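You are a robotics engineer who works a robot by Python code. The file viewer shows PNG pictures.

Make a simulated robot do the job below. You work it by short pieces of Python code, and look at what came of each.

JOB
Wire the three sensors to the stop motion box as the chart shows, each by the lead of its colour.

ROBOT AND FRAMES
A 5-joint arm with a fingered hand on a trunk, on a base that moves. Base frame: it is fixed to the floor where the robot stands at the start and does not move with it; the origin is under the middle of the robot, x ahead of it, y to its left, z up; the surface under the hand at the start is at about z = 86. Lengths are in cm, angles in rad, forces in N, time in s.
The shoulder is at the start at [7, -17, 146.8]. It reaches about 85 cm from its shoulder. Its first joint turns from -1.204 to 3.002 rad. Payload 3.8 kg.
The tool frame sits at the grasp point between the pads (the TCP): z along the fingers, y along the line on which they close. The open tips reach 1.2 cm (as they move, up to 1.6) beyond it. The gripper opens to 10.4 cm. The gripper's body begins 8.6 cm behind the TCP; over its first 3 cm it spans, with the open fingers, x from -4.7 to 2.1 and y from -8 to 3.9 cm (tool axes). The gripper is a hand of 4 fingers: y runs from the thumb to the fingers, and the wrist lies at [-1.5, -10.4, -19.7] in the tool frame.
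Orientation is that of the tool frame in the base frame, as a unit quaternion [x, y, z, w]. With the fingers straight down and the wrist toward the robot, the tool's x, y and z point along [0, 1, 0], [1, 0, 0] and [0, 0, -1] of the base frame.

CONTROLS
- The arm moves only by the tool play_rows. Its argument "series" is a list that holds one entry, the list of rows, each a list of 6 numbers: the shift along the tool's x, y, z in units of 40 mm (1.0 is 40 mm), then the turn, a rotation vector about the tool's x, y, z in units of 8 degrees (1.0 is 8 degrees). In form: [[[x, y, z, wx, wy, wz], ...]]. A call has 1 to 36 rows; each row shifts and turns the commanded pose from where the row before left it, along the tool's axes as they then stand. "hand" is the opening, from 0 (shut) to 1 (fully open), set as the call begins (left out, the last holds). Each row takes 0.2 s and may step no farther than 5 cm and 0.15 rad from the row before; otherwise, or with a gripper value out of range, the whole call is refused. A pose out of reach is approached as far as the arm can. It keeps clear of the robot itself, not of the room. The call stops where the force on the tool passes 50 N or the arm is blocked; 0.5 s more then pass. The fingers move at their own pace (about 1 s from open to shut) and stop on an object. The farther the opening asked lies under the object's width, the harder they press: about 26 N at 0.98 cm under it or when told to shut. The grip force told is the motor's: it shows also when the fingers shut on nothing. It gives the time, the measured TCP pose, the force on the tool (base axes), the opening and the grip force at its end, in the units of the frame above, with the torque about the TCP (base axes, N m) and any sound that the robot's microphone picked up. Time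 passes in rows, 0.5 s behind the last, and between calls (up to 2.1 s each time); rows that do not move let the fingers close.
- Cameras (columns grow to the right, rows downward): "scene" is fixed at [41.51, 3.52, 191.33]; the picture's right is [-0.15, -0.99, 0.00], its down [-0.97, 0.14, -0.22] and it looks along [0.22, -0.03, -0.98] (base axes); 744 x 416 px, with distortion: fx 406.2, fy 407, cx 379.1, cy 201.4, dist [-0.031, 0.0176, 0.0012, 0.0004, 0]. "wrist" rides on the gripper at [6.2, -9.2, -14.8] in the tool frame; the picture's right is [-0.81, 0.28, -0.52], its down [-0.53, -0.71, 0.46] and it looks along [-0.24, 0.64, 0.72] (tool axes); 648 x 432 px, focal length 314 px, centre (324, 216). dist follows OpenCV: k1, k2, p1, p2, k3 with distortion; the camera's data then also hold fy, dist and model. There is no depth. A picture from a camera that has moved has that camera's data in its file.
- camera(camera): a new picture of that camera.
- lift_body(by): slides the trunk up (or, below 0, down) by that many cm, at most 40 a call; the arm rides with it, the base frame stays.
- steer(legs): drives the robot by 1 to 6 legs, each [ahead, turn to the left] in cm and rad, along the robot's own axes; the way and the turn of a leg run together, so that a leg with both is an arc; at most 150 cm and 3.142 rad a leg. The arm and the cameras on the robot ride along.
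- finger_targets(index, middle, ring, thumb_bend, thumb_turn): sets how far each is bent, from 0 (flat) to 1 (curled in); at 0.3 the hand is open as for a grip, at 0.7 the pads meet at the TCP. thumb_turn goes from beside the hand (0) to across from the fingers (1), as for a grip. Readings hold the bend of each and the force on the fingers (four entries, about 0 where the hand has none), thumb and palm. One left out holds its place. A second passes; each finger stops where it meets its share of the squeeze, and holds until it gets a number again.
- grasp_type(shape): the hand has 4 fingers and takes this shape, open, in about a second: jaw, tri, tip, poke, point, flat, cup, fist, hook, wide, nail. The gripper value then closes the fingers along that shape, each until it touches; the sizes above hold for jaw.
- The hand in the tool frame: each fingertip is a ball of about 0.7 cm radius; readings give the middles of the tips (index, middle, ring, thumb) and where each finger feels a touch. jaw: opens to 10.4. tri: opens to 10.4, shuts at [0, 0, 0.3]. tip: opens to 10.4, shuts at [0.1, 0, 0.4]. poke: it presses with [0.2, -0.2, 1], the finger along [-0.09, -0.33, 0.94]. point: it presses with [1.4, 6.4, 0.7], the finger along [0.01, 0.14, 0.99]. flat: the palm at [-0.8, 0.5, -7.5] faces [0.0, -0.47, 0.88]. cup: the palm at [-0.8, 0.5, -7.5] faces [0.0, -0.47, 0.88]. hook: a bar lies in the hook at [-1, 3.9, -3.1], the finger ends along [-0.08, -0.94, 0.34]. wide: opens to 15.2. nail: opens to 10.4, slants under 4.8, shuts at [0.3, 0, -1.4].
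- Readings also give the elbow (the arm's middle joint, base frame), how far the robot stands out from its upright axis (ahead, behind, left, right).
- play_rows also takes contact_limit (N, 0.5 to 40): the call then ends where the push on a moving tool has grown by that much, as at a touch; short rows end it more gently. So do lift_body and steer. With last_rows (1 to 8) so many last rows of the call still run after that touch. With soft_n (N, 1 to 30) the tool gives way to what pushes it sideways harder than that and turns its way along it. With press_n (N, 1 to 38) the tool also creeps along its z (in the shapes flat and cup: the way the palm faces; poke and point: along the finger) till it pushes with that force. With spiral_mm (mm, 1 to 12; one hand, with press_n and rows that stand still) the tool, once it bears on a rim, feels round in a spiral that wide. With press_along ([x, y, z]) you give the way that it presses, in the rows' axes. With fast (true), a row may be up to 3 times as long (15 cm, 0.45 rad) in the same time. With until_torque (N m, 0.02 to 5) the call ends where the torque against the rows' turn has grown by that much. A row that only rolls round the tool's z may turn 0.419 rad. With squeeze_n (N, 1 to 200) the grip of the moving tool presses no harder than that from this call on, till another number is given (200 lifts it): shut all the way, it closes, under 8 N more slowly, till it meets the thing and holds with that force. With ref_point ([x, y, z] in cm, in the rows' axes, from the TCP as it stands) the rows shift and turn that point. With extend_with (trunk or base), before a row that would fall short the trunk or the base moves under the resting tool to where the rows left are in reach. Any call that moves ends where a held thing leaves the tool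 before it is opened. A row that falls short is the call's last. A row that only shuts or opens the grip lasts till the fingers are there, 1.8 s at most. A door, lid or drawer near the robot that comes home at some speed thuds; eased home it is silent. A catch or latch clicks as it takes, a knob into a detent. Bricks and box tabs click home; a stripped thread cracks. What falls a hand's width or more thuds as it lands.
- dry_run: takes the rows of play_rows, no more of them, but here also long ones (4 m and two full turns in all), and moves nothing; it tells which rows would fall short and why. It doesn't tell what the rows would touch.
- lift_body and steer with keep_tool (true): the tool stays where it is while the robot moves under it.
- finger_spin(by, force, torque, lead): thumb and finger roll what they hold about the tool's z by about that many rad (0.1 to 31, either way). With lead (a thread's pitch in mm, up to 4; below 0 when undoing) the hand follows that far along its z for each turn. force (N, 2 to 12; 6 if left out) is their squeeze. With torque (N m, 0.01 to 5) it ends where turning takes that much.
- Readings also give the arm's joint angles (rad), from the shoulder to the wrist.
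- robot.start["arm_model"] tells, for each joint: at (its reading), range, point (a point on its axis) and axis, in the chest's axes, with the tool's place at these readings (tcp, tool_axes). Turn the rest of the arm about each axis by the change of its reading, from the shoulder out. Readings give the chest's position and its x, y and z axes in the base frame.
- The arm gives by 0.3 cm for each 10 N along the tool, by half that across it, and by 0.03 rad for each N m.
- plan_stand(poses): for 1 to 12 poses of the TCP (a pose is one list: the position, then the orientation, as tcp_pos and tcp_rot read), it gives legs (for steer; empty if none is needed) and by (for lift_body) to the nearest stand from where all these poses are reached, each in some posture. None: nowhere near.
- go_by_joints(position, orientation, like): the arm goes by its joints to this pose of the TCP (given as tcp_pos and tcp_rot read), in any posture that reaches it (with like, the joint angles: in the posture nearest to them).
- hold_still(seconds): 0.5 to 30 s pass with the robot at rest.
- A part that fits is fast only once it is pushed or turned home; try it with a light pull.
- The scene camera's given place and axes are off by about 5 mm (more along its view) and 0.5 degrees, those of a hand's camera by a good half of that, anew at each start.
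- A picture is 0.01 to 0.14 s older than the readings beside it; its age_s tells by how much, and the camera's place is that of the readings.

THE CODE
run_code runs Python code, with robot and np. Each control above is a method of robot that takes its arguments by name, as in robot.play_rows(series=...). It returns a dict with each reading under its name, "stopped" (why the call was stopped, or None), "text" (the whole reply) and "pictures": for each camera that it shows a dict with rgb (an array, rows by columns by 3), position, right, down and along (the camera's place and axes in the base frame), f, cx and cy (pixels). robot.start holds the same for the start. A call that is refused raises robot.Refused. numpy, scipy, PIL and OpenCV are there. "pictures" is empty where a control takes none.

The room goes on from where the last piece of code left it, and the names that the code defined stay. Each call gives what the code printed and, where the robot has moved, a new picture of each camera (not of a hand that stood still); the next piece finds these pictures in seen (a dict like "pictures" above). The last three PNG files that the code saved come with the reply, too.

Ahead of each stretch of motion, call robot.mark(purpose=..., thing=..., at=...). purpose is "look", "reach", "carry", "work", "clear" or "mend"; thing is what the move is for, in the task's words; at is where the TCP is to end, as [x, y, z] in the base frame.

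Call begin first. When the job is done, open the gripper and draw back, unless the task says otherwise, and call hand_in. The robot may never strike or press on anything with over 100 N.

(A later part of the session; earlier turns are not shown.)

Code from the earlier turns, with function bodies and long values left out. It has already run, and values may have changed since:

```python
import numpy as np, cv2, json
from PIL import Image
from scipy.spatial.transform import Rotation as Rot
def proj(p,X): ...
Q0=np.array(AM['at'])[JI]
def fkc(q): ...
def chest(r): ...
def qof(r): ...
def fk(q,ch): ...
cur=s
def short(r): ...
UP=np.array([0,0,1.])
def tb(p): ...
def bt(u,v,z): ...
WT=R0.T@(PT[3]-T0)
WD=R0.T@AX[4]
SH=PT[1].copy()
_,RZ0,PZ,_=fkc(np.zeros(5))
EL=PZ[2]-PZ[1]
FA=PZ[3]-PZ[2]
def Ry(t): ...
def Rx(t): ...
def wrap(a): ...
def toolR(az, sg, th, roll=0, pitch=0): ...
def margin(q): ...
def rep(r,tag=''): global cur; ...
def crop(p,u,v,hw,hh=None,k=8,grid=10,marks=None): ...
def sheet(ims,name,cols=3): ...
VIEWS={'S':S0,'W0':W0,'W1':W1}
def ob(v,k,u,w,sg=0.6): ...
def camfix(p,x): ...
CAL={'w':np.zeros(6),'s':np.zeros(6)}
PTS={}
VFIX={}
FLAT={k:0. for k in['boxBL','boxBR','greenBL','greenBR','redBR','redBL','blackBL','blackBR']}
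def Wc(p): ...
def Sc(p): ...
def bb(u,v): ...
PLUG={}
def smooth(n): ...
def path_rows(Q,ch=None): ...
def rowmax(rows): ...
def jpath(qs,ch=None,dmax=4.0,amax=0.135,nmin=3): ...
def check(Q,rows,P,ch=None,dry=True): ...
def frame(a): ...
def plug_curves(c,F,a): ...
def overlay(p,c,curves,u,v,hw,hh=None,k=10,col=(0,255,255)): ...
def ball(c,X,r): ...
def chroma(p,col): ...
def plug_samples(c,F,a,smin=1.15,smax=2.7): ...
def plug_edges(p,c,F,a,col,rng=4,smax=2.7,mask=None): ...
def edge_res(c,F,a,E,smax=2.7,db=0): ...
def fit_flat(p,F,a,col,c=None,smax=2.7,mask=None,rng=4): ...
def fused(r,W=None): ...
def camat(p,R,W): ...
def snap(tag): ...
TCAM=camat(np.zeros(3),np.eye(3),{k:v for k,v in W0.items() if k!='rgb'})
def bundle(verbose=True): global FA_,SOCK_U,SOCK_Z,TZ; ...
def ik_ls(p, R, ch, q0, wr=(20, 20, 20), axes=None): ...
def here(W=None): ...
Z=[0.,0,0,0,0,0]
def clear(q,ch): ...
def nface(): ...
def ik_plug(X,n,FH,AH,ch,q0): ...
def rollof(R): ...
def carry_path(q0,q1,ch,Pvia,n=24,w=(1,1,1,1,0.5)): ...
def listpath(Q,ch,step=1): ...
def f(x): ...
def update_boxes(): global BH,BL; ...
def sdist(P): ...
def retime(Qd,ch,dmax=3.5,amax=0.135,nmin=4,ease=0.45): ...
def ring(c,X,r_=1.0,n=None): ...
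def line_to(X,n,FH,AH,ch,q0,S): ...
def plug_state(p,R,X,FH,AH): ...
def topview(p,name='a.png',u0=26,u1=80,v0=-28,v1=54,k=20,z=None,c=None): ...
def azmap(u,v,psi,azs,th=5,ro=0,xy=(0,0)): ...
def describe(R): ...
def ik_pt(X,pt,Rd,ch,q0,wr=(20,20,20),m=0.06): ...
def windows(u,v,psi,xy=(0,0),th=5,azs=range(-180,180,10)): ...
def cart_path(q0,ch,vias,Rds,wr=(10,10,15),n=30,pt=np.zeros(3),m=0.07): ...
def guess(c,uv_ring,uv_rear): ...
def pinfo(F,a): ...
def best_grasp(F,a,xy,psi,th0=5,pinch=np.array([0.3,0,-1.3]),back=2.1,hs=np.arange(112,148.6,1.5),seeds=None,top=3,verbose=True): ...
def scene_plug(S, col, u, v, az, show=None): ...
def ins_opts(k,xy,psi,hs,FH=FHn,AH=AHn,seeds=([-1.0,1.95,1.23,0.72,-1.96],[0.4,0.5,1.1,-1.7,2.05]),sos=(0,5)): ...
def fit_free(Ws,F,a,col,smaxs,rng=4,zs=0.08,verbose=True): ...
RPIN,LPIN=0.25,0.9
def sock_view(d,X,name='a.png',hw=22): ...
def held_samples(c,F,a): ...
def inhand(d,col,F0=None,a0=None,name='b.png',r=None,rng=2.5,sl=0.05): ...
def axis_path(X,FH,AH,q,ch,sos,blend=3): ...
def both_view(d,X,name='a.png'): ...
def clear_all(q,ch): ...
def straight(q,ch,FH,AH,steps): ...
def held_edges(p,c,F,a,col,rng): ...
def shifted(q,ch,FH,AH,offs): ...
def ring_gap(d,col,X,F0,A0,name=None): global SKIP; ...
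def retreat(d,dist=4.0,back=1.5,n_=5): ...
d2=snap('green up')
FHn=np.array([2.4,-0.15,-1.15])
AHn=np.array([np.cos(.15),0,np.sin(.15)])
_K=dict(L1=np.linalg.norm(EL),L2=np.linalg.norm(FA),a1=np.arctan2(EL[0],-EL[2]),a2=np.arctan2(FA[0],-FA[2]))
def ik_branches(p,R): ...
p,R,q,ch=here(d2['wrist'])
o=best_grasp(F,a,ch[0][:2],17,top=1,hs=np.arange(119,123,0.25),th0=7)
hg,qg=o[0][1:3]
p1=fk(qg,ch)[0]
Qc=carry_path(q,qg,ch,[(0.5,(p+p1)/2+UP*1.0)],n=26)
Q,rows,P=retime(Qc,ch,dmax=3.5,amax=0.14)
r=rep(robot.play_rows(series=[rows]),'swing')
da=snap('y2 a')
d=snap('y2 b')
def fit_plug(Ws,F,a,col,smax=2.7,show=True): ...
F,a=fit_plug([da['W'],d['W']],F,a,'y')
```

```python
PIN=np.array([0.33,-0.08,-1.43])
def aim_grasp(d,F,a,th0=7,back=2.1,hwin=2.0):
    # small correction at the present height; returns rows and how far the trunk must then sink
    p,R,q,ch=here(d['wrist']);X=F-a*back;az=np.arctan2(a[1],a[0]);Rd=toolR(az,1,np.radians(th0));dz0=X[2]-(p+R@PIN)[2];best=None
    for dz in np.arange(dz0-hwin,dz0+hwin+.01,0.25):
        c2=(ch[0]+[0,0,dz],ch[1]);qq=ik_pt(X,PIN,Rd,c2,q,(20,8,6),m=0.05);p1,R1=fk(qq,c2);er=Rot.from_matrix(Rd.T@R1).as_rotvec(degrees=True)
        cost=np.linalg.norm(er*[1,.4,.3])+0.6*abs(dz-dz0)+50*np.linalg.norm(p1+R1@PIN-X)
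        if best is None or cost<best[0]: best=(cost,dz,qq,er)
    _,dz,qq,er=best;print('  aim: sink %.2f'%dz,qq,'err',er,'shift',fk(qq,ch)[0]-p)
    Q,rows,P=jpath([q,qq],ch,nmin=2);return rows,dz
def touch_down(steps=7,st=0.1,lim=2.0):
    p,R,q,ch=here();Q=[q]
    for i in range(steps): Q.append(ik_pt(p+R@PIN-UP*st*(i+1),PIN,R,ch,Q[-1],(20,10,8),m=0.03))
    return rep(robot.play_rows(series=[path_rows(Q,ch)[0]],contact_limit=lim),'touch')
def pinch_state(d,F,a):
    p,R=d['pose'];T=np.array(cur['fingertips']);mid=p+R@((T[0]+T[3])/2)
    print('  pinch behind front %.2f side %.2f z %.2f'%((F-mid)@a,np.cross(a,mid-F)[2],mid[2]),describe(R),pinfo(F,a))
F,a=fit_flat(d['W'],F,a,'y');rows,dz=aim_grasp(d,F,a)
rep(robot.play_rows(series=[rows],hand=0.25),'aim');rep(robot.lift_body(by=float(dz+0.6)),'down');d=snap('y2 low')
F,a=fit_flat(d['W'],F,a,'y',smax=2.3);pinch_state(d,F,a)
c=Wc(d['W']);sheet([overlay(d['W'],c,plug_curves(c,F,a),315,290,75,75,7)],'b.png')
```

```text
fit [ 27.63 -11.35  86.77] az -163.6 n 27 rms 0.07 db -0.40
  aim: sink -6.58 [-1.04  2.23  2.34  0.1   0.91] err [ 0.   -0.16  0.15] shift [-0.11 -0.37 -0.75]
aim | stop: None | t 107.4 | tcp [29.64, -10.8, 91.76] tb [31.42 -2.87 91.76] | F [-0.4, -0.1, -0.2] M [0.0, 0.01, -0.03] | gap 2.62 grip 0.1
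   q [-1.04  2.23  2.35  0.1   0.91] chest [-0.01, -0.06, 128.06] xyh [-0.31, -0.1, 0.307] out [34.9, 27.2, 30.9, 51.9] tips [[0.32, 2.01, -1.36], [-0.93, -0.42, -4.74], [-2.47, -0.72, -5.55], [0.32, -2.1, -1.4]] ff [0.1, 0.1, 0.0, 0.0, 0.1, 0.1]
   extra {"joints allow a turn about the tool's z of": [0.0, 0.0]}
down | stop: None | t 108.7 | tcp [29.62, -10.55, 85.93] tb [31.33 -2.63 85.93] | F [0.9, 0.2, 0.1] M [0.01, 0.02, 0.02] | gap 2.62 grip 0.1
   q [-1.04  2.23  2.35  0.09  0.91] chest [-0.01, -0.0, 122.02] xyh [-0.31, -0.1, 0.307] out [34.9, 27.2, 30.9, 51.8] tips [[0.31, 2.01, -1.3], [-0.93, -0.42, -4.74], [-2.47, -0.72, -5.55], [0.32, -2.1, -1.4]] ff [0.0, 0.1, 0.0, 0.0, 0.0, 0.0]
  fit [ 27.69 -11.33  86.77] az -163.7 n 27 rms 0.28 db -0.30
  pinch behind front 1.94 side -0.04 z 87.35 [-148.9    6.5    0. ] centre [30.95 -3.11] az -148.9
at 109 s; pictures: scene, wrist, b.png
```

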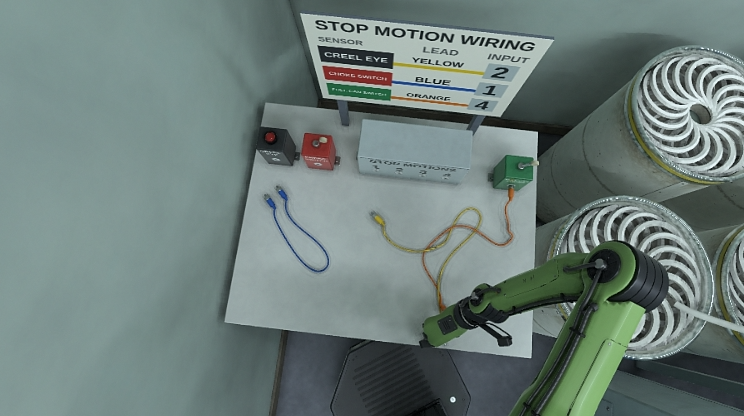

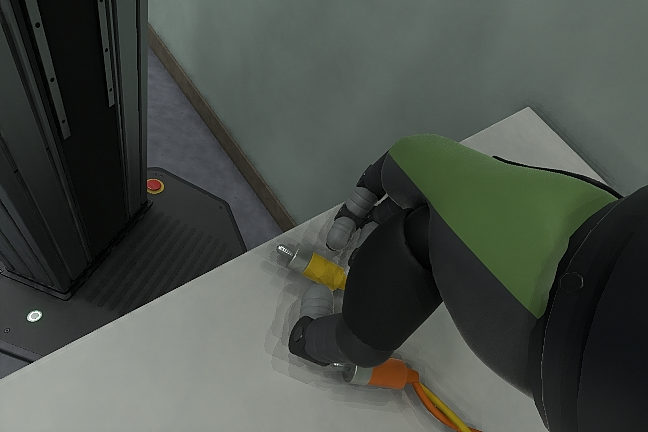

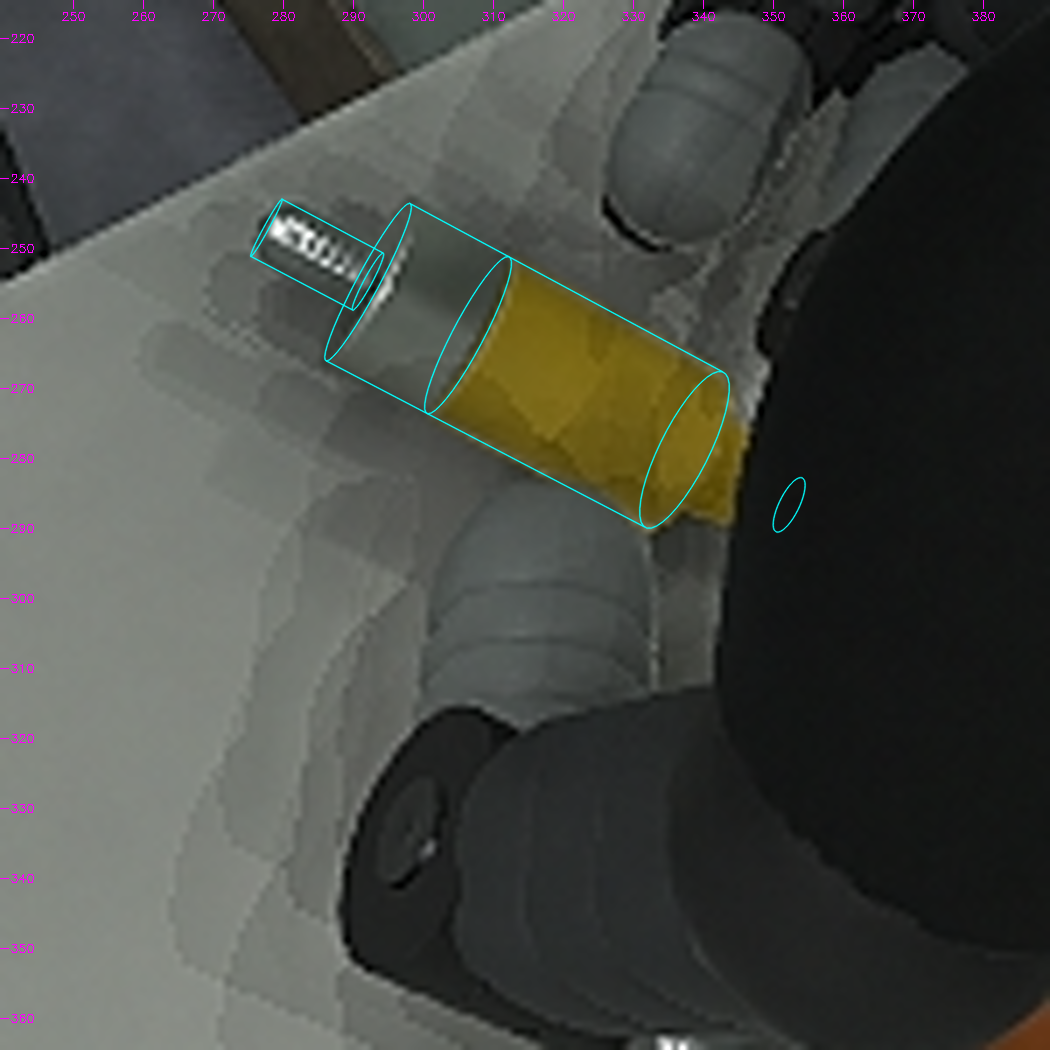

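```python
def touch_down(d,shift=np.zeros(3),steps=(0.15,0.3,0.4,0.5,0.6,0.7,0.8),lim=2.0):
    p,R,q,ch=here(d['wrist']);Q=[q]
    for i,st in enumerate(steps): Q.append(ik_pt(p+R@PIN-UP*st+shift*min(1,(i+1)/2),PIN,R,ch,Q[-1],(20,8,6),m=0.03))
    return rep(robot.play_rows(series=[path_rows(Q,ch)[0]],contact_limit=lim),'touch')
r=touch_down(d,-a*0.15);d=snap('y2 touch');F,a=fit_flat(d['W'],F,a,'y',smax=2.3);pinch_state(d,F,a)
```

```text
touch | stop: stopped in row 7: the force on the tool changed by as much as was asked; the commanded pose now lies on the row's line, as far along as the tool got | t 110.5 | tcp [29.84, -10.57, 85.34] tb [31.55 -2.6  85.34] | F [0.0, -0.4, 1.4] M [0.0, 0.02, -0.02] | gap 2.71 grip 0.0
   q [-1.04  2.11  2.4  -0.04  0.84] chest [0.01, -0.0, 122.03] xyh [-0.31, -0.1, 0.307] out [32.0, 27.2, 30.9, 54.1] tips [[0.19, 1.97, -1.4], [-0.93, -0.42, -4.74], [-2.47, -0.72, -5.55], [0.2, -2.08, -1.56]] ff [0.6, 0.0, 0.1, 0.0, 0.1, 0.0]
   extra {'touch': [[0.59, 1.65, -0.64], None, None, None], "joints allow a turn about the tool's z of": [0.0, -0.175], 'stopped in row 7': "the force on the tool changed by as much as was asked; the commanded pose now lies on the row's line, as far along as the tool got"}
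  fit [ 27.61 -11.31  86.77] az -164.1 n 27 rms 0.06 db -0.29
  pinch behind front 2.23 side -0.03 z 86.82 [-153.7    1.3   -0.2] centre [30.87 -3.11] az -149.3
at 111 s; pictures: scene, wrist
```

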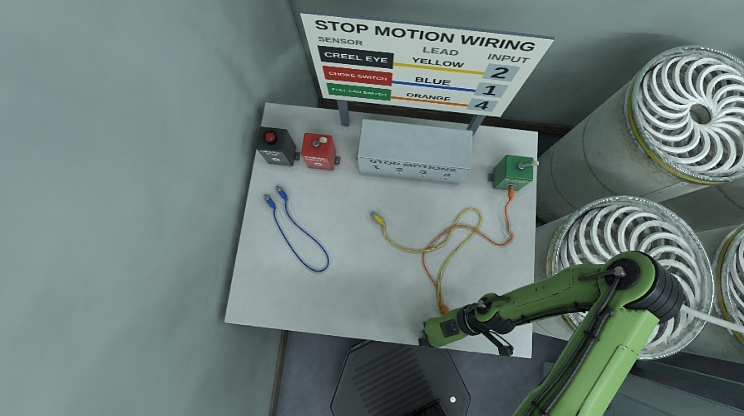

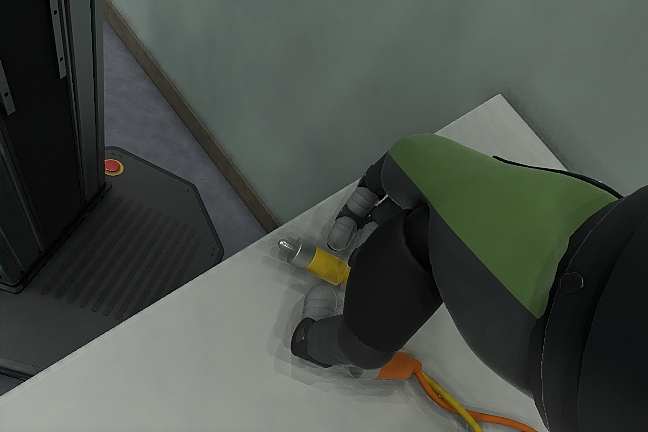

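```python
TZ=86.06
p,R,q,ch=here(d['wrist']);X=F-a*2.15;X[2]=(p+R@PIN)[2];Rd=toolR(np.arctan2(a[1],a[0]),1,np.radians(7))
c2=(ch[0]+[0,0,-0.6],ch[1]);qq=ik_pt(X,PIN,Rd,c2,q,(20,8,6),m=0.05);print(qq,describe(fk(qq,c2)[1]))
Q=np.array([q,(q+qq)/2,qq]);rows,P=path_rows(Q,ch);print([np.round((x[0]+x[1]@PIN)-X,2) for x in P])
rep(robot.play_rows(series=[rows]),'lean');r=rep(robot.lift_body(by=-0.65,contact_limit=2.0),'down');d=snap('y2 touch2')
F,a=fit_flat(d['W'],F,a,'y',smax=2.3);pinch_state(d,F,a)
```

```text
[-1.03  2.22  2.35  0.08  0.91] [-150.2    6.     0.1]
[array([-0.06, -0.  , -0.  ]), array([-0.03,  0.02,  0.28]), array([-0. , -0. ,  0.6])]
lean | stop: None | t 111.4 | tcp [29.83, -10.61, 85.73] tb [31.55 -2.64 85.73] | F [-0.1, -0.1, 0.4] M [-0.01, 0.0, 0.01] | gap 2.6 grip 0.2
   q [-1.03  2.2   2.35  0.07  0.9 ] chest [0.01, -0.0, 122.03] xyh [-0.31, -0.1, 0.307] out [34.2, 27.2, 30.9, 52.5] tips [[0.19, 1.97, -1.4], [-0.93, -0.42, -4.74], [-2.47, -0.72, -5.55], [0.27, -2.12, -1.49]] ff [0.0, 0.1, 0.0, 0.0, 0.1, 0.0]
   extra {"joints allow a turn about the tool's z of": [0.0, 0.0]}
down | stop: the force on the tool changed by as much as was asked; the commanded pose is now the measured one | t 112.6 | tcp [30.02, -10.6, 85.33] tb [31.73 -2.58 85.33] | F [-0.7, -1.1, 1.3] M [0.0, 0.01, -0.04] | gap 2.65 grip 0.1
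   q [-1.03  2.2   2.36  0.07  0.9 ] chest [0.06, -0.16, 121.63] xyh [-0.31, -0.1, 0.307] out [34.2, 27.2, 30.9, 52.5] tips [[0.19, 1.97, -1.4], [-0.93, -0.42, -4.74], [-2.47, -0.72, -5.55], [0.15, -2.18, -1.53]] ff [0.0, 0.0, 0.0, 0.1, 0.3, 0.1]
   extra {'touch': [None, None, None, [-0.25, -2.33, -0.73]]}
  fit [ 27.72 -11.35  86.75] az -164.4 n 27 rms 0.11 db -0.29
  pinch behind front 2.37 side 0.07 z 86.85 [-150.6    5.2   -0.2] centre [30.99 -3.13] az -149.6
at 113 s; pictures: scene, wrist
```

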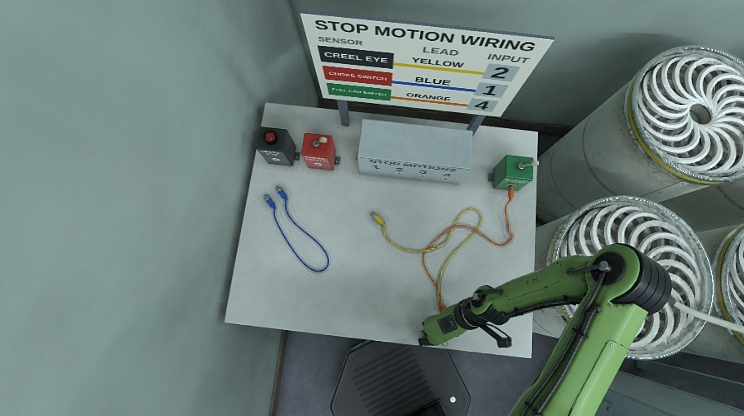

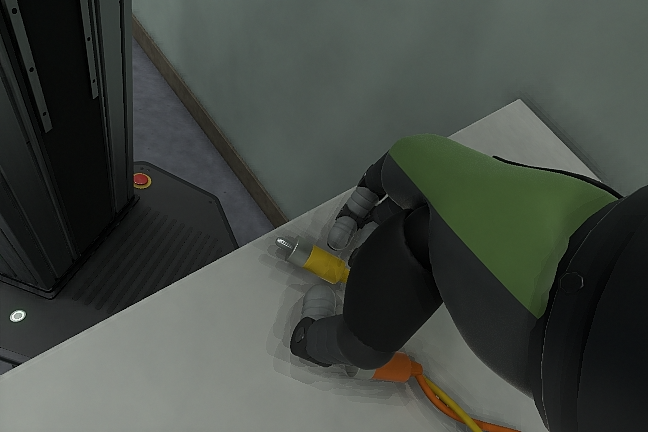

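```python
r=rep(robot.play_rows(series=[[Z]*3],hand=0.0,squeeze_n=10),'pinch');d=snap('y2 shut')
FH,AH=inhand(d,'y')
p,R,q,ch=here(d['wrist']);n=nface();X=PTS['in2'];DH=12.0;ch2=(ch[0]+[0,0,DH],ch[1])
q1,e=ik_plug(X-n*7,n,FH,AH,ch2,np.array([0.6,0.2,1.1,-1.7,2.05]));print(q1,e,clear(q1,ch2),rollof(fk(q1,ch2)[1]),margin(q1))
print(ik_plug(X+n*0.4,n,FH,AH,ch2,q1),clear_all(ik_plug(X+n*0.25,n,FH,AH,ch2,q1)[0],ch2))
p0=fk(q,ch2)[0];p1=fk(q1,ch2)[0]
Qc=carry_path(q,q1,ch2,[(0.5,p0*.5+p1*.5+UP*0.5)],n=30);listpath(Qc,ch2,2)
```

```text
pinch | stop: None | t 114.1 | tcp [30.02, -10.61, 85.33] tb [31.73 -2.59 85.33] | F [-0.4, 0.1, -0.2] M [0.02, 0.04, -0.01] | gap 0.85 grip 9.9
   q [-1.03  2.2   2.35  0.07  0.9 ] chest [0.04, -0.16, 121.63] xyh [-0.31, -0.1, 0.307] out [34.2, 27.2, 30.9, 52.5] tips [[0.39, 1.02, -1.39], [-0.97, -0.4, -5.21], [-2.58, -0.75, -6.0], [0.28, -1.39, -1.51]] ff [8.8, 0.0, 0.0, 0.0, 8.7, 0.0]
   extra {'mean force': [-0.08, -0.18, 0.2], 'touch': [[0.21, 0.65, -1.39], None, None, [0.3, -0.76, -1.51]], "joints allow a turn about the tool's z of": [0.0, 0.0]}
  in hand F [ 2.59 -0.18 -1.2 ] tip [ 3.48 -0.22 -1.11] yaw -2.4 pitch 5.5 n 36 cost 34.3 db -0.09 pinch back 2.31 off [ 0.   -0.03 -0.03]
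[ 0.52  0.11  1.37 -1.88  2.17] 0.0007257778228209055 (2.51, 8) 32.5208327811828 0.12280968928670277
(array([ 0.76,  0.16,  0.92, -1.69,  2.11]), np.float64(0.0007257778386371427)) [18.56 29.75 19.76 13.12  8.59  4.03  1.47  1.49  1.21  1.06  2.8   3.04  1.02  5.7   1.33  0.97  0.68  3.93  1.34  4.12  5.24  5.24  1.89]
[-1.03  2.2   2.35  0.07  0.9 ] tb [31.79 -2.65 97.36] az -148 el -0 clear (11.89, 6)
[-1.    2.03  2.36 -0.01  0.87] tb [33.73 -1.95 97.22] az -157 el -5 clear (11.65, 14)
[-0.95  1.79  2.35 -0.07  0.97] tb [35.61 -1.32 97.16] az 184 el -4 clear (11.25, 14)
[-0.89  1.48  2.32 -0.13  1.16] tb [37.47 -0.59 96.98] az 160 el 6 clear (10.65, 14)
[-0.82  1.13  2.29 -0.19  1.26] tb [39.4   0.38 96.5 ] az 140 el 18 clear (9.81, 14)
[-0.74  0.84  2.26 -0.27  1.32] tb [41.38  1.55 95.79] az 124 el 29 clear (9.01, 14)
[-0.65  0.63  2.24 -0.4   1.39] tb [43.36  2.76 95.07] az 108 el 37 clear (8.42, 11)
[-0.56  0.48  2.24 -0.59  1.46] tb [45.31  3.96 94.41] az 91 el 42 clear (7.11, 11)
[-0.44  0.36  2.23 -0.82  1.52] tb [47.24  5.11 93.79] az 73 el 43 clear (6.02, 11)
[-0.3   0.28  2.21 -1.08  1.59] tb [49.16  6.22 93.19] az 57 el 40 clear (5.17, 11)
[-0.15  0.22  2.15 -1.34  1.65] tb [51.06  7.3  92.6 ] az 44 el 34 clear (4.57, 11)
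[ 0.03  0.18  2.04 -1.6   1.71] tb [52.96  8.34 92.  ] az 34 el 24 clear (4.24, 11)
[ 0.21  0.15  1.86 -1.81  1.79] tb [54.84  9.37 91.42] az 25 el 13 clear (4.11, 11)
[ 0.36  0.13  1.66 -1.92  1.91] tb [56.7  10.37 90.85] az 16 el 5 clear (3.74, 8)
[ 0.46  0.12  1.49 -1.93  2.05] tb [58.55 11.36 90.27] az 7 el 1 clear (3.13, 8)
[ 0.52  0.11  1.37 -1.88  2.17] tb [60.4  12.34 89.68] az 0 el -0 clear (2.51, 8)
at 114 s; pictures: scene, wrist, b.png
```

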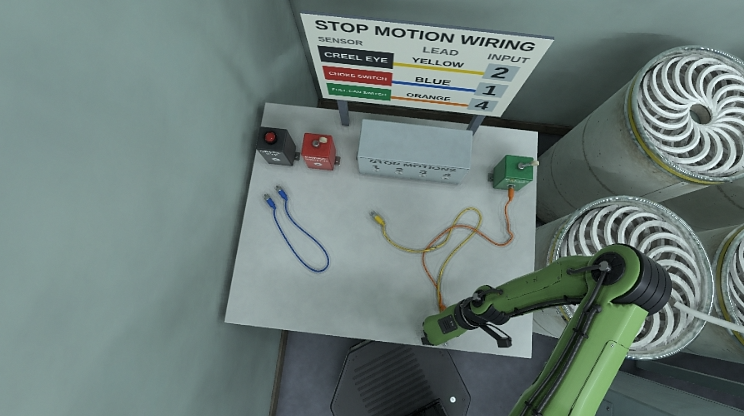

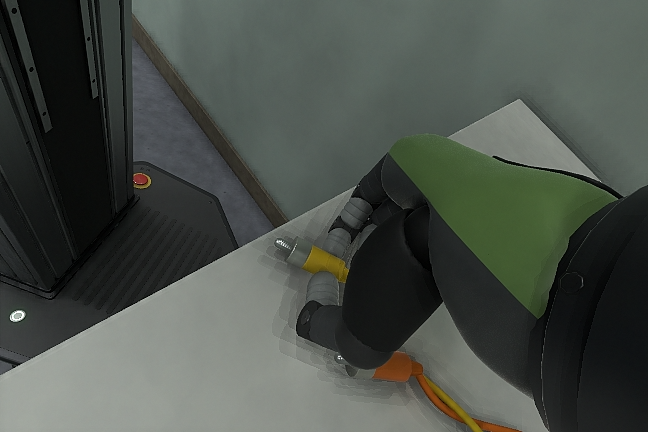

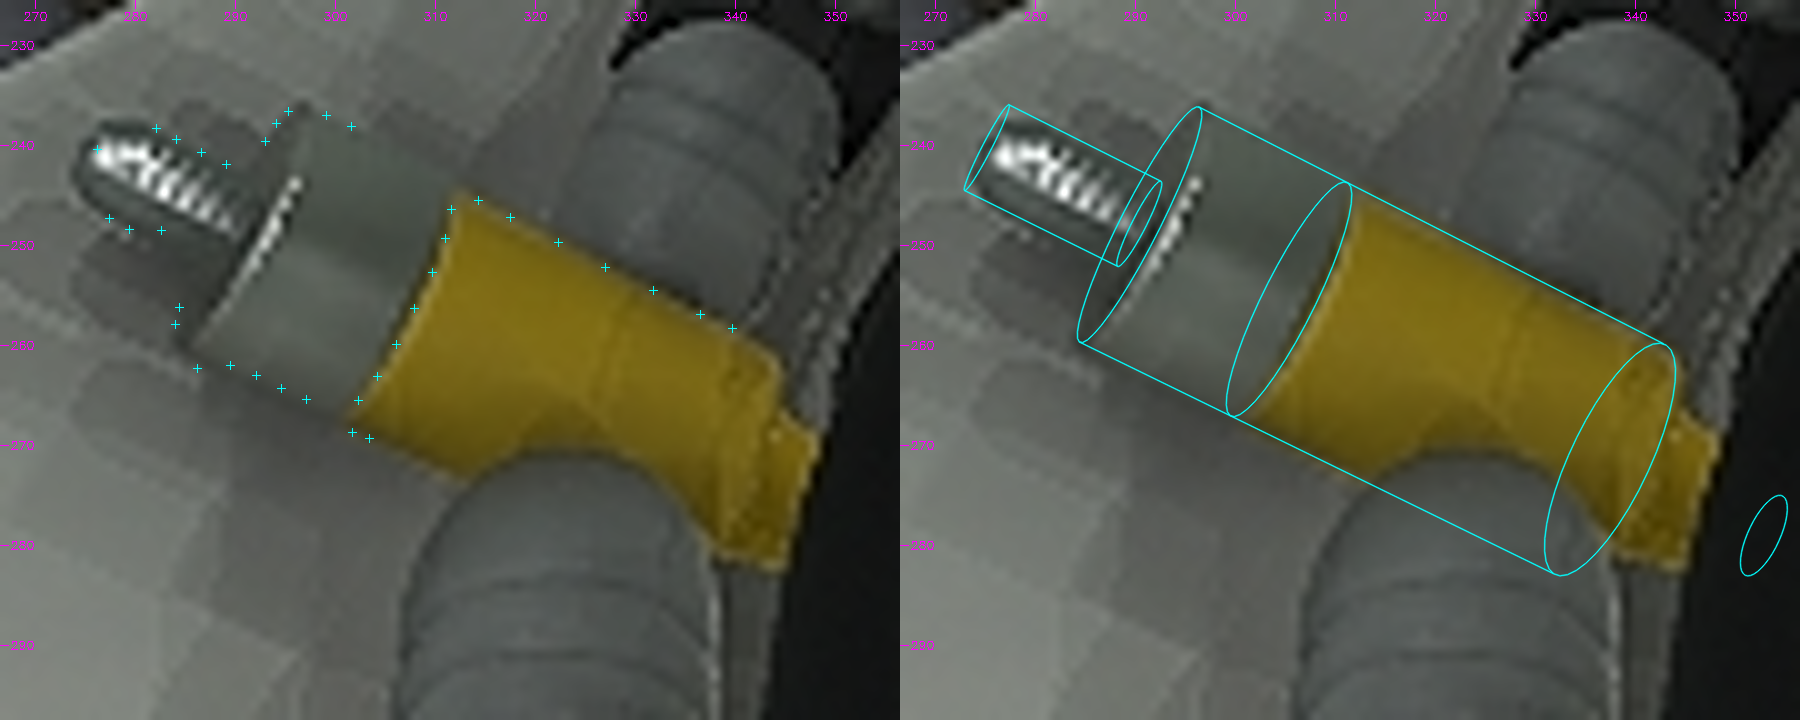

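```python
Q,rows,P=retime(Qc,ch2,dmax=2.5,amax=0.145);check(Q,rows,P,ch2,dry=False)
rr=robot.dry_run(series=[rows[:36]]);print(short(rr))
if len(rows)<=36 and 'every row is in reach' in rr['text']:
    robot.mark(purpose='carry',thing='yellow lead plug to input 2',at=[float(x) for x in p1])
    r=rep(robot.lift_body(by=DH),'lift')
    if r['stopped'] is None and r['finger_gap']>0.5: r=rep(robot.play_rows(series=[rows]),'carry')
    d=snap('pre in2');FH,AH=inhand(d,'y');plug_state(*d['pose'],X,FH,AH);sock_view(d,X)
```

```text
rows 29 max [1.79 0.14] min clear (2.51, 8) min margin 0.08 tcp z min 89.7
every row is in reach
lift | stop: None | t 116.1 | tcp [30.01, -10.75, 97.23] tb [31.76 -2.73 97.23] | F [0.5, 0.8, -0.4] M [0.03, -0.02, 0.0] | gap 0.75 grip 10.2
   q [-1.03  2.2   2.35  0.07  0.9 ] chest [0.14, 0.05, 133.64] xyh [-0.31, -0.1, 0.307] out [34.2, 27.2, 30.9, 52.5] tips [[0.32, 1.04, -1.31], [-0.89, -0.19, -5.83], [-2.5, -0.39, -6.57], [0.28, -1.39, -1.51]] ff [8.9, 0.1, 0.1, 0.0, 8.9, 0.0]
   extra {'touch': [[0.27, 0.52, -1.43], None, None, [0.32, -0.75, -1.34]]}
carry | stop: None | t 122.3 | tcp [61.47, -3.46, 89.6] tb [60.31 12.36 89.6 ] | F [0.1, -0.2, 0.5] M [-0.01, 0.02, -0.03] | gap 0.71 grip 9.5
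   q [ 0.52  0.11  1.36 -1.88  2.17] chest [0.08, -0.01, 133.58] xyh [-0.31, -0.1, 0.307] out [63.6, 27.2, 30.9, 30.9] tips [[0.32, 1.04, -1.31], [-0.89, -0.19, -5.83], [-2.5, -0.39, -6.57], [0.28, -1.39, -1.51]] ff [8.6, 0.0, 0.0, 0.0, 8.4, 0.0]
   extra {'touch': [[0.32, 0.6, -1.39], None, None, [0.24, -0.83, -1.39]], "joints allow a turn about the tool's z of": [0.0, 0.0]}
  in hand F [ 2.63 -0.33 -1.27] tip [ 3.52 -0.39 -1.17] yaw -3.9 pitch 6.3 n 42 cost 20.8 db -0.28 pinch back 2.34 off [-0.01  0.02  0.12]
  pin tip: depth -6.21 left 0.26 up 0.12 | yaw 1.8 pitch 0.1 roll 33
  socket predicted at 161.1 179.5
at 124 s; pictures: scene, wrist, b.png, a.png
```

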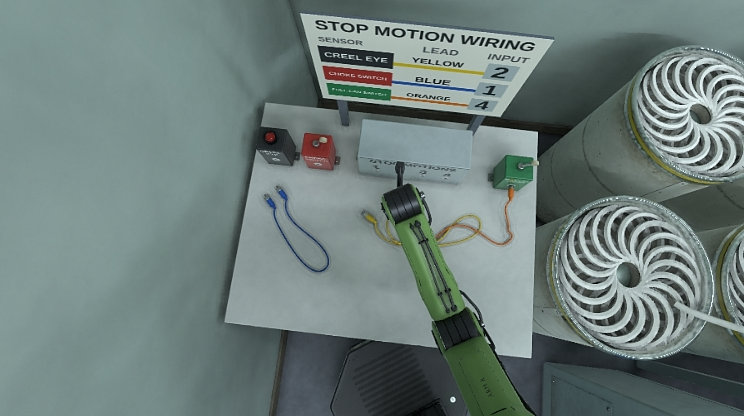

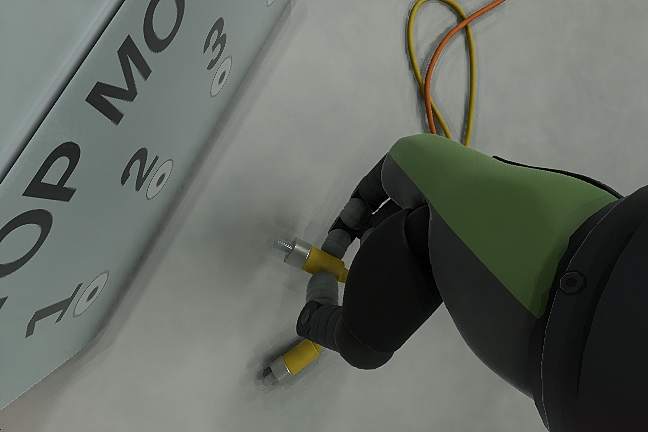

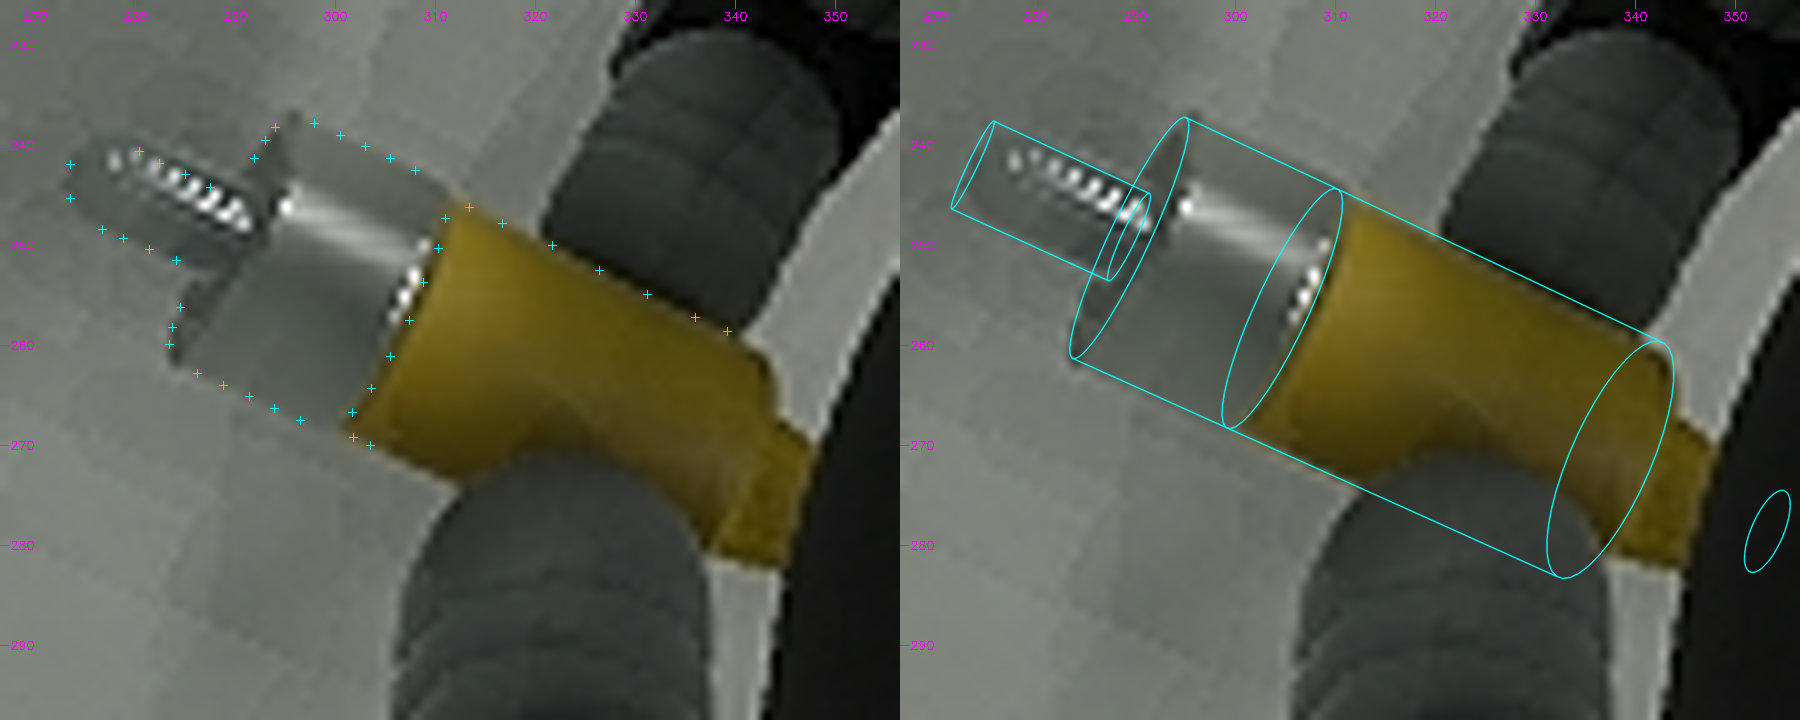

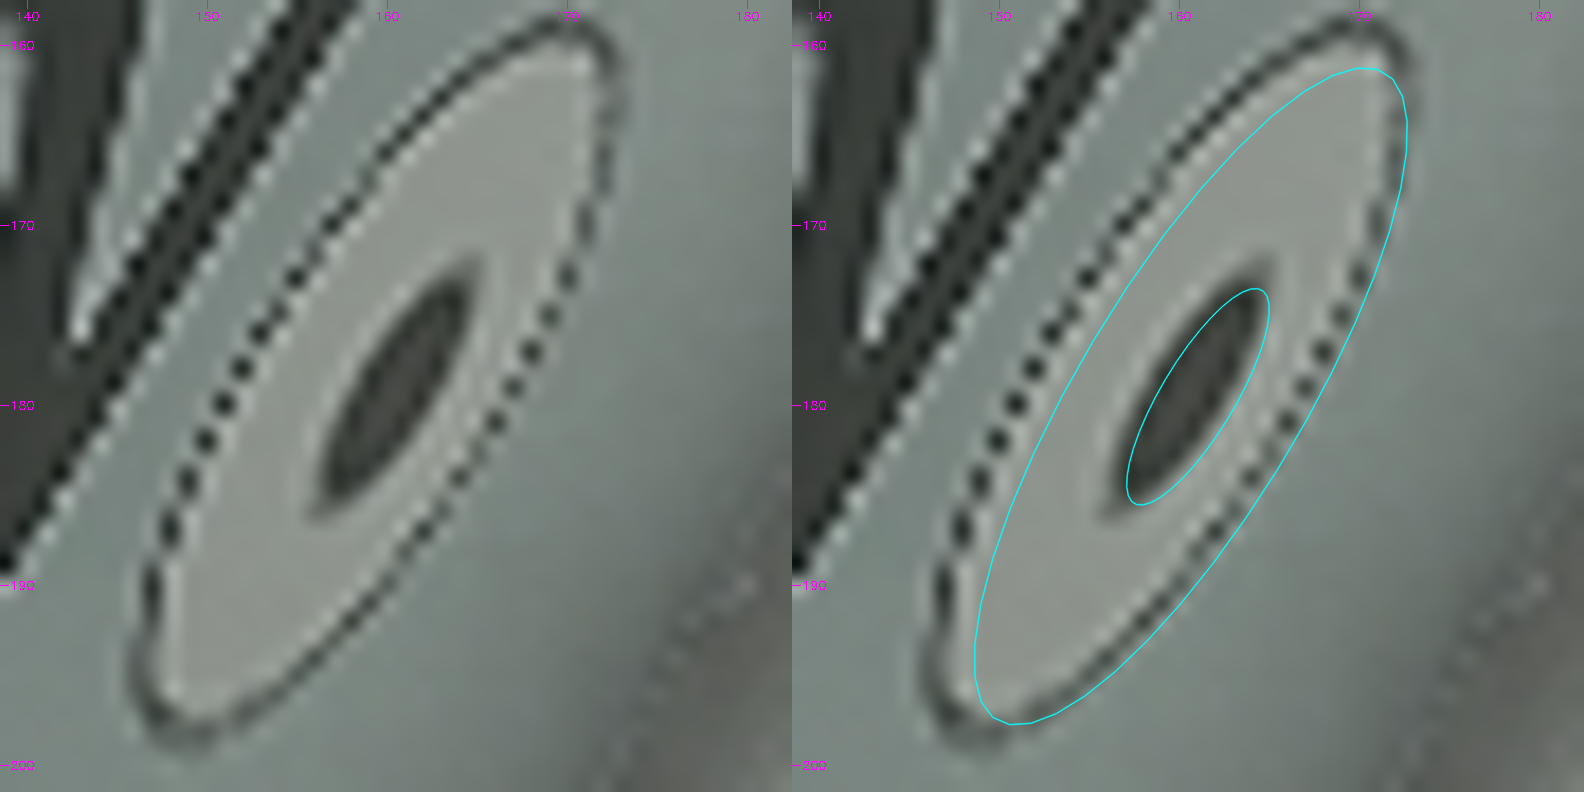

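```python
def hole2(p,u,v,r=9):
    g=p['rgb'].astype(float).mean(2);U,V=np.meshgrid(np.arange(int(u)-r,int(u)+r+2),np.arange(int(v)-r,int(v)+r+2));G=g[V,U]
    near=np.hypot(U-u,V-v)<2.5;lo=G[near].min();hi=np.percentile(G[np.hypot(U-u,V-v)<6],90);M=(G<(lo+hi)/2).astype(np.uint8)
    n_,lab=cv2.connectedComponents(M,connectivity=4);k=lab[near][G[near].argmin()];m=cv2.dilate((lab==k).astype(np.uint8),np.ones((2,2),np.uint8),anchor=(0,0))|cv2.dilate((lab==k).astype(np.uint8),np.ones((2,2),np.uint8))
    w=np.clip((hi-G)/(hi-lo)-0.25,0,None)*m;return float((w*U).sum()/w.sum()),float((w*V).sum()/w.sum())
def add_view(d,name,keys):
    VIEWS[name]=d['W'];c=Wc(d['W'])
    for k in keys:
        uv=proj(c,PTS[k])[0];h_=hole2(d['W'],*uv);print('  ',k,uv,np.round(h_,1));ob(name,k,*h_,0.35)
    bundle();print(VFIX[name])
TZ_PRIOR=(86.05,0.06)
for k in('o1c','o2c'): FLAT[k]=0.70
add_view(d,'I2',['in1','in2','in3']);X=PTS['in2'];print(tb(X))
def refined(d,name):
    # hand pose as the bundle sees it
    c=camfix(d['W'],CAL['w']+VFIX[name]);c0=camfix(TCAM,CAL['w']);M=lambda c:np.stack([c['right'],c['down'],c['along']],1)
    R=M(c)@M(c0).T;return c['position']-R@c0['position'],R
def here_at(p,R):
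    q=qof(cur);ch=chest(cur);pf,Rf=fk(q,ch);C_=R@Rf.T@ch[1];return p,R,q,(p-C_@fkc(q)[0],C_)
SKIP={19,21,23,25};FH,AH=inhand(d,'y',FH,AH,name=None);SKIP=set()
p,R,q,ch=here_at(*refined(d,'I2'));plug_state(p,R,X,FH,AH);n=nface()
Q=axis_path(X,FH,AH,q,ch,[6.4,5.1,3.7,2.5,1.8,1.45],blend=4);rows,P=path_rows(Q,ch);check(Q,rows,P,ch,dry=False)
robot.mark(purpose='carry',thing='yellow lead plug to input 2',at=[float(x) for x in P[-1][0]])
r=rep(robot.play_rows(series=[rows]),'align');d=snap('in2 1.45')
FH,AH=inhand(d,'y',FH,AH);plug_state(*d['pose'],X,FH,AH);print('commanded',P[-1][0],'fused',d['pose'][0]);both_view(d,X)
```

```text
in1 [ 93.51 293.51] [ 92.4 293.2]
   in2 [161.1  179.55] [160.5 179.1]
   in3 [221.83  77.25] [221.7  76.9]
wrist [ 0.17 -0.02  0.01] [-0.1  -0.12 -0.33] sd [0.04 0.05 0.07] [0.1  0.09 0.1 ]
scene [0.11 0.06 0.25] [ 0.02  0.38 -0.18]
table z 86.10 sock z 90.91 u 69.92 ang -14.67 sd [0.05 0.07 0.05] cost 25.9 311
big [('tool', 2, [0.2, 1.6]), ('tool', 5, [0.6, 1.3]), ('tool', 6, [-1.5, -1.3]), ('tool', 8, [1.3, 0.5]), ('W0', 'greenBL', [0.6, 1.6]), ('W1', 'greenBL', [-0.9, -1.3])]
[-0.01  0.01  0.01  0.    0.   -0.  ]
[69.89 11.68 90.91]
  in hand F [ 2.6  -0.28 -1.21] tip [ 3.49 -0.33 -1.11] yaw -3.2 pitch 6.3 n 38 cost 7.4 db -0.08 pinch back 2.32 off [-0.01  0.01  0.06]
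  pin tip: depth -6.25 left 0.23 up 0.06 | yaw 1.4 pitch -0.3 roll 33
rows 6 max [1.41 0.01] min clear (2.41, 16) min margin 0.13 tcp z min 89.6
align | stop: None | t 125.0 | tcp [66.93, -4.95, 89.6] tb [65.97 12.31 89.6 ] | F [-0.2, -0.1, 0.5] M [-0.03, 0.04, -0.02] | gap 0.71 grip 9.4
   q [ 0.68  0.15  1.06 -1.75  2.16] chest [0.08, -0.01, 133.58] xyh [-0.31, -0.1, 0.307] out [68.1, 27.2, 30.9, 32.3] tips [[0.32, 1.04, -1.31], [-0.89, -0.19, -5.83], [-2.5, -0.39, -6.57], [0.28, -1.39, -1.51]] ff [8.6, 0.1, 0.0, 0.0, 8.5, 0.0]
   extra {'touch': [[0.25, 0.62, -1.42], None, None, [0.26, -0.79, -1.36]], "joints allow a turn about the tool's z of": [0.0, 0.0]}
  in hand F [ 2.61 -0.29 -1.22] tip [ 3.5  -0.35 -1.12] yaw -4.0 pitch 5.8 n 39 cost 17.9 db -0.32 pinch back 2.35 off [-0.01 -0.    0.05]
  pin tip: depth -0.63 left -0.07 up 0.01 | yaw 0.1 pitch 0.9 roll 32
commanded [66.94 -4.94 89.57] fused [66.85 -4.97 89.55]
at 126 s; pictures: scene, wrist, b.png, a.png
```

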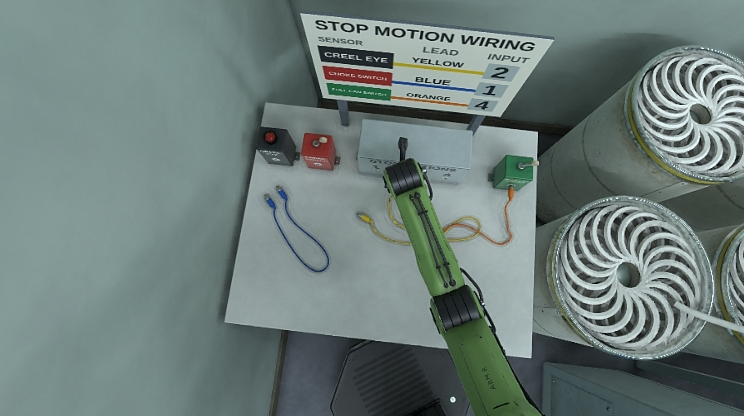

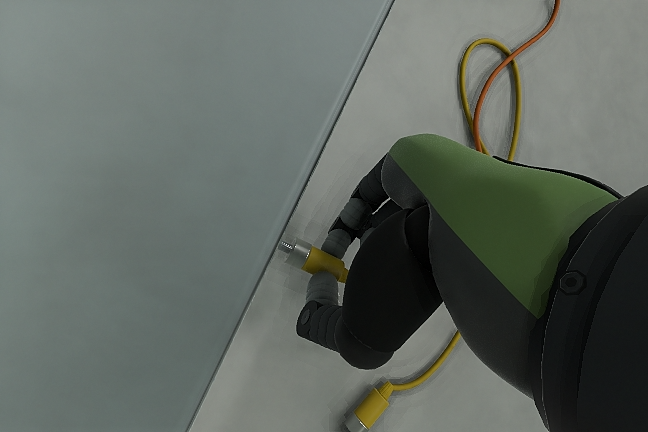

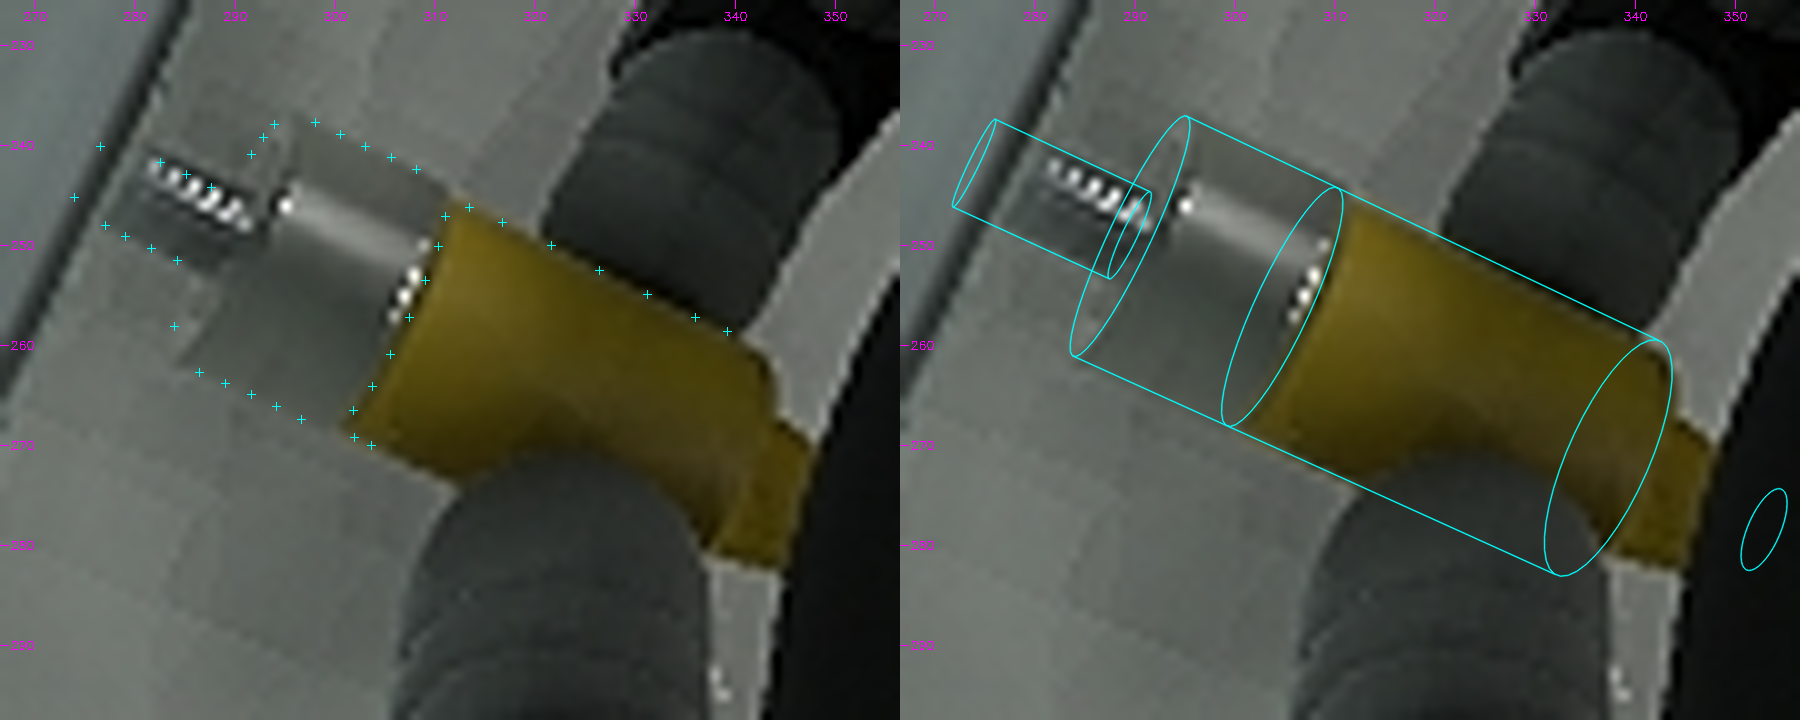

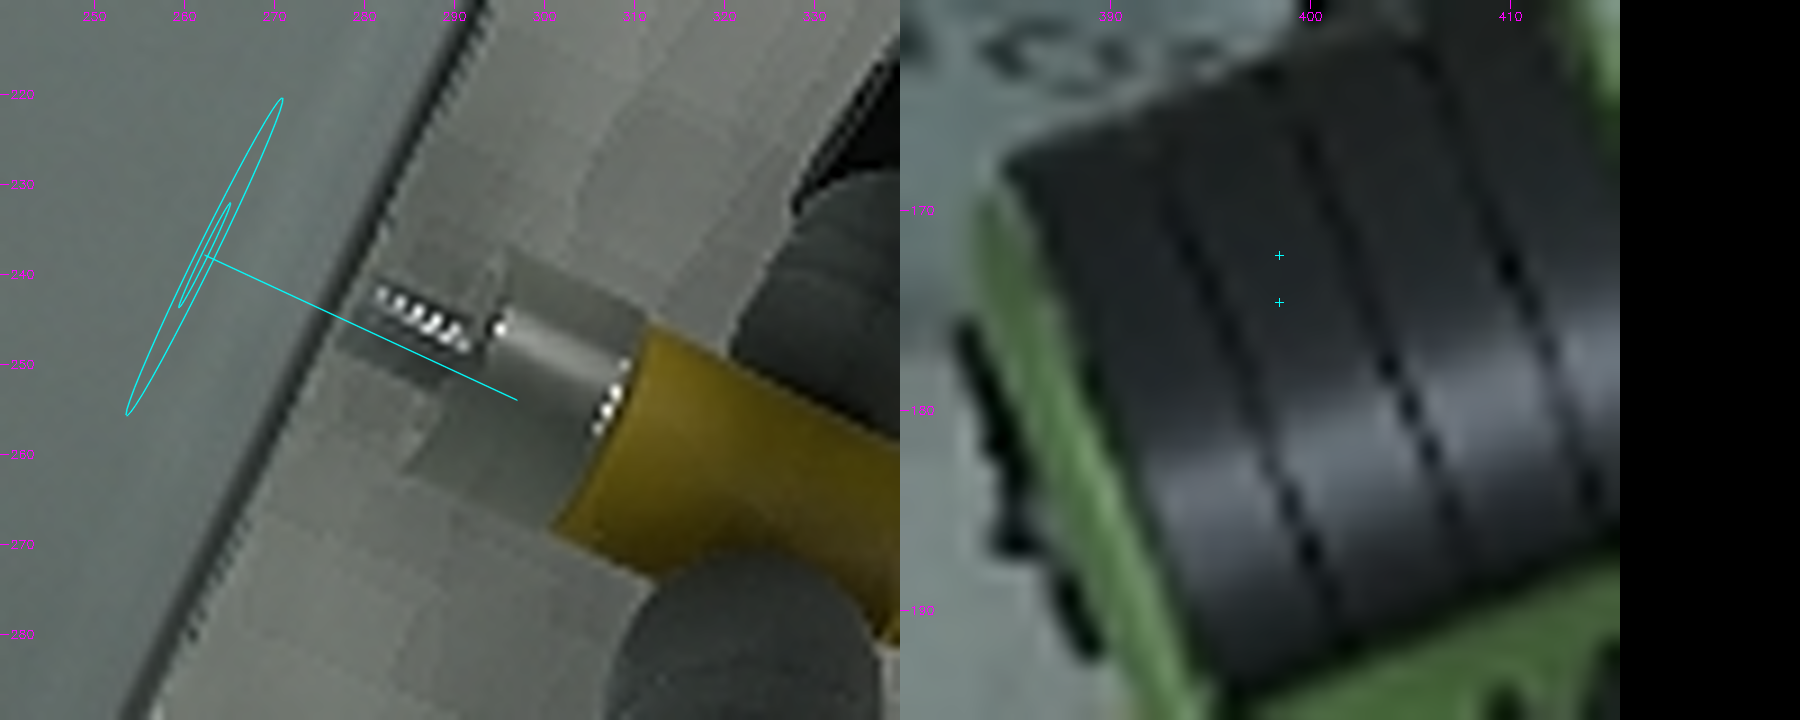

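```python
def depth_now(X,FH,AH):
    p,R=fused(cur);T_=p+R@(FH+AH*LPIN)-X;n=nface();l=np.cross(UP,n);F_=np.array(cur.get('mean force',cur['wrist_force']))
    print('   depth %.2f left %.2f up %.2f | force axial %.1f left %.1f up %.1f'%(T_@n,T_@l,T_[2],F_@n,F_@l,F_[2]),'heard',cur.get('heard'));return T_@n,F_@n
def enter(d,X,FH,AH,pcmd):
    p,R,q,ch=here(d['wrist']);ch=(ch[0]+0.5*(pcmd-p),ch[1])
    Q=axis_path(X,FH,AH,q,ch,list(np.arange(1.28,-0.1,-0.15)),blend=2);rows,P=path_rows(Q,ch)
    r=rep(robot.play_rows(series=[rows],contact_limit=5.0,squeeze_n=15),'enter');return depth_now(X,FH,AH)
def press(X,FH,AH,dist,corr=0.7,st=0.13):
    p,R,q,ch=here();n=nface();o=p+R@PIN-X;o=-(o-n*(o@n));ref=-(R@(PIN-FH));ref=ref-n*(ref@n);o=(o-ref)*corr
    k=max(2,int(round(dist/st)));Q=shifted(q,ch,PIN,AH,[n*dist*(i+1)/k+o*min(1,(i+1)/3) for i in range(k)]);rows,P=path_rows(Q,ch);print('   lateral correction',tb(o),'margin %.2f'%margin(Q[-1]))
    r=rep(robot.play_rows(series=[rows+[Z,Z]]),'press');return depth_now(X,FH,AH)
robot.mark(purpose='work',thing='press the yellow plug into input 2',at=[float(x) for x in P[-1][0]+n*1.45])
dep,fa=enter(d,X,FH,AH,P[-1][0]);d=snap('in2 enter');Image.fromarray(crop(d['W'],320,265,60,50,9)).save('a.png')
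```

```text
enter | stop: stopped in row 9: the force on the tool changed by as much as was asked; the commanded pose now lies on the row's line, as far along as the tool got | t 127.8 | tcp [67.53, -5.26, 89.46] tb [66.63 12.16 89.46] | F [-2.9, 1.9, -0.1] M [0.0, -0.05, -0.03] | gap 0.62 grip 14.5
   q [ 0.73  0.15  0.96 -1.72  2.15] chest [-0.11, -0.05, 133.7] xyh [-0.31, -0.1, 0.307] out [69.2, 27.2, 30.9, 32.7] tips [[0.7, 0.94, -1.36], [-0.89, -0.19, -5.83], [-2.5, -0.39, -6.57], [0.37, -1.3, -1.49]] ff [15.9, 0.0, 0.0, 0.1, 15.8, 0.1]
   extra {'touch': [[0.65, 0.49, -1.46], None, None, [0.47, -0.79, -1.48]], "joints allow a turn about the tool's z of": [0.0, 0.0], 'stopped in row 9': "the force on the tool changed by as much as was asked; the commanded pose now lies on the row's line, as far along as the tool got"}
   depth 0.18 left -0.21 up -0.10 | force axial -3.3 left 1.1 up -0.1 heard None
at 129 s; pictures: scene, wrist, a.png
```

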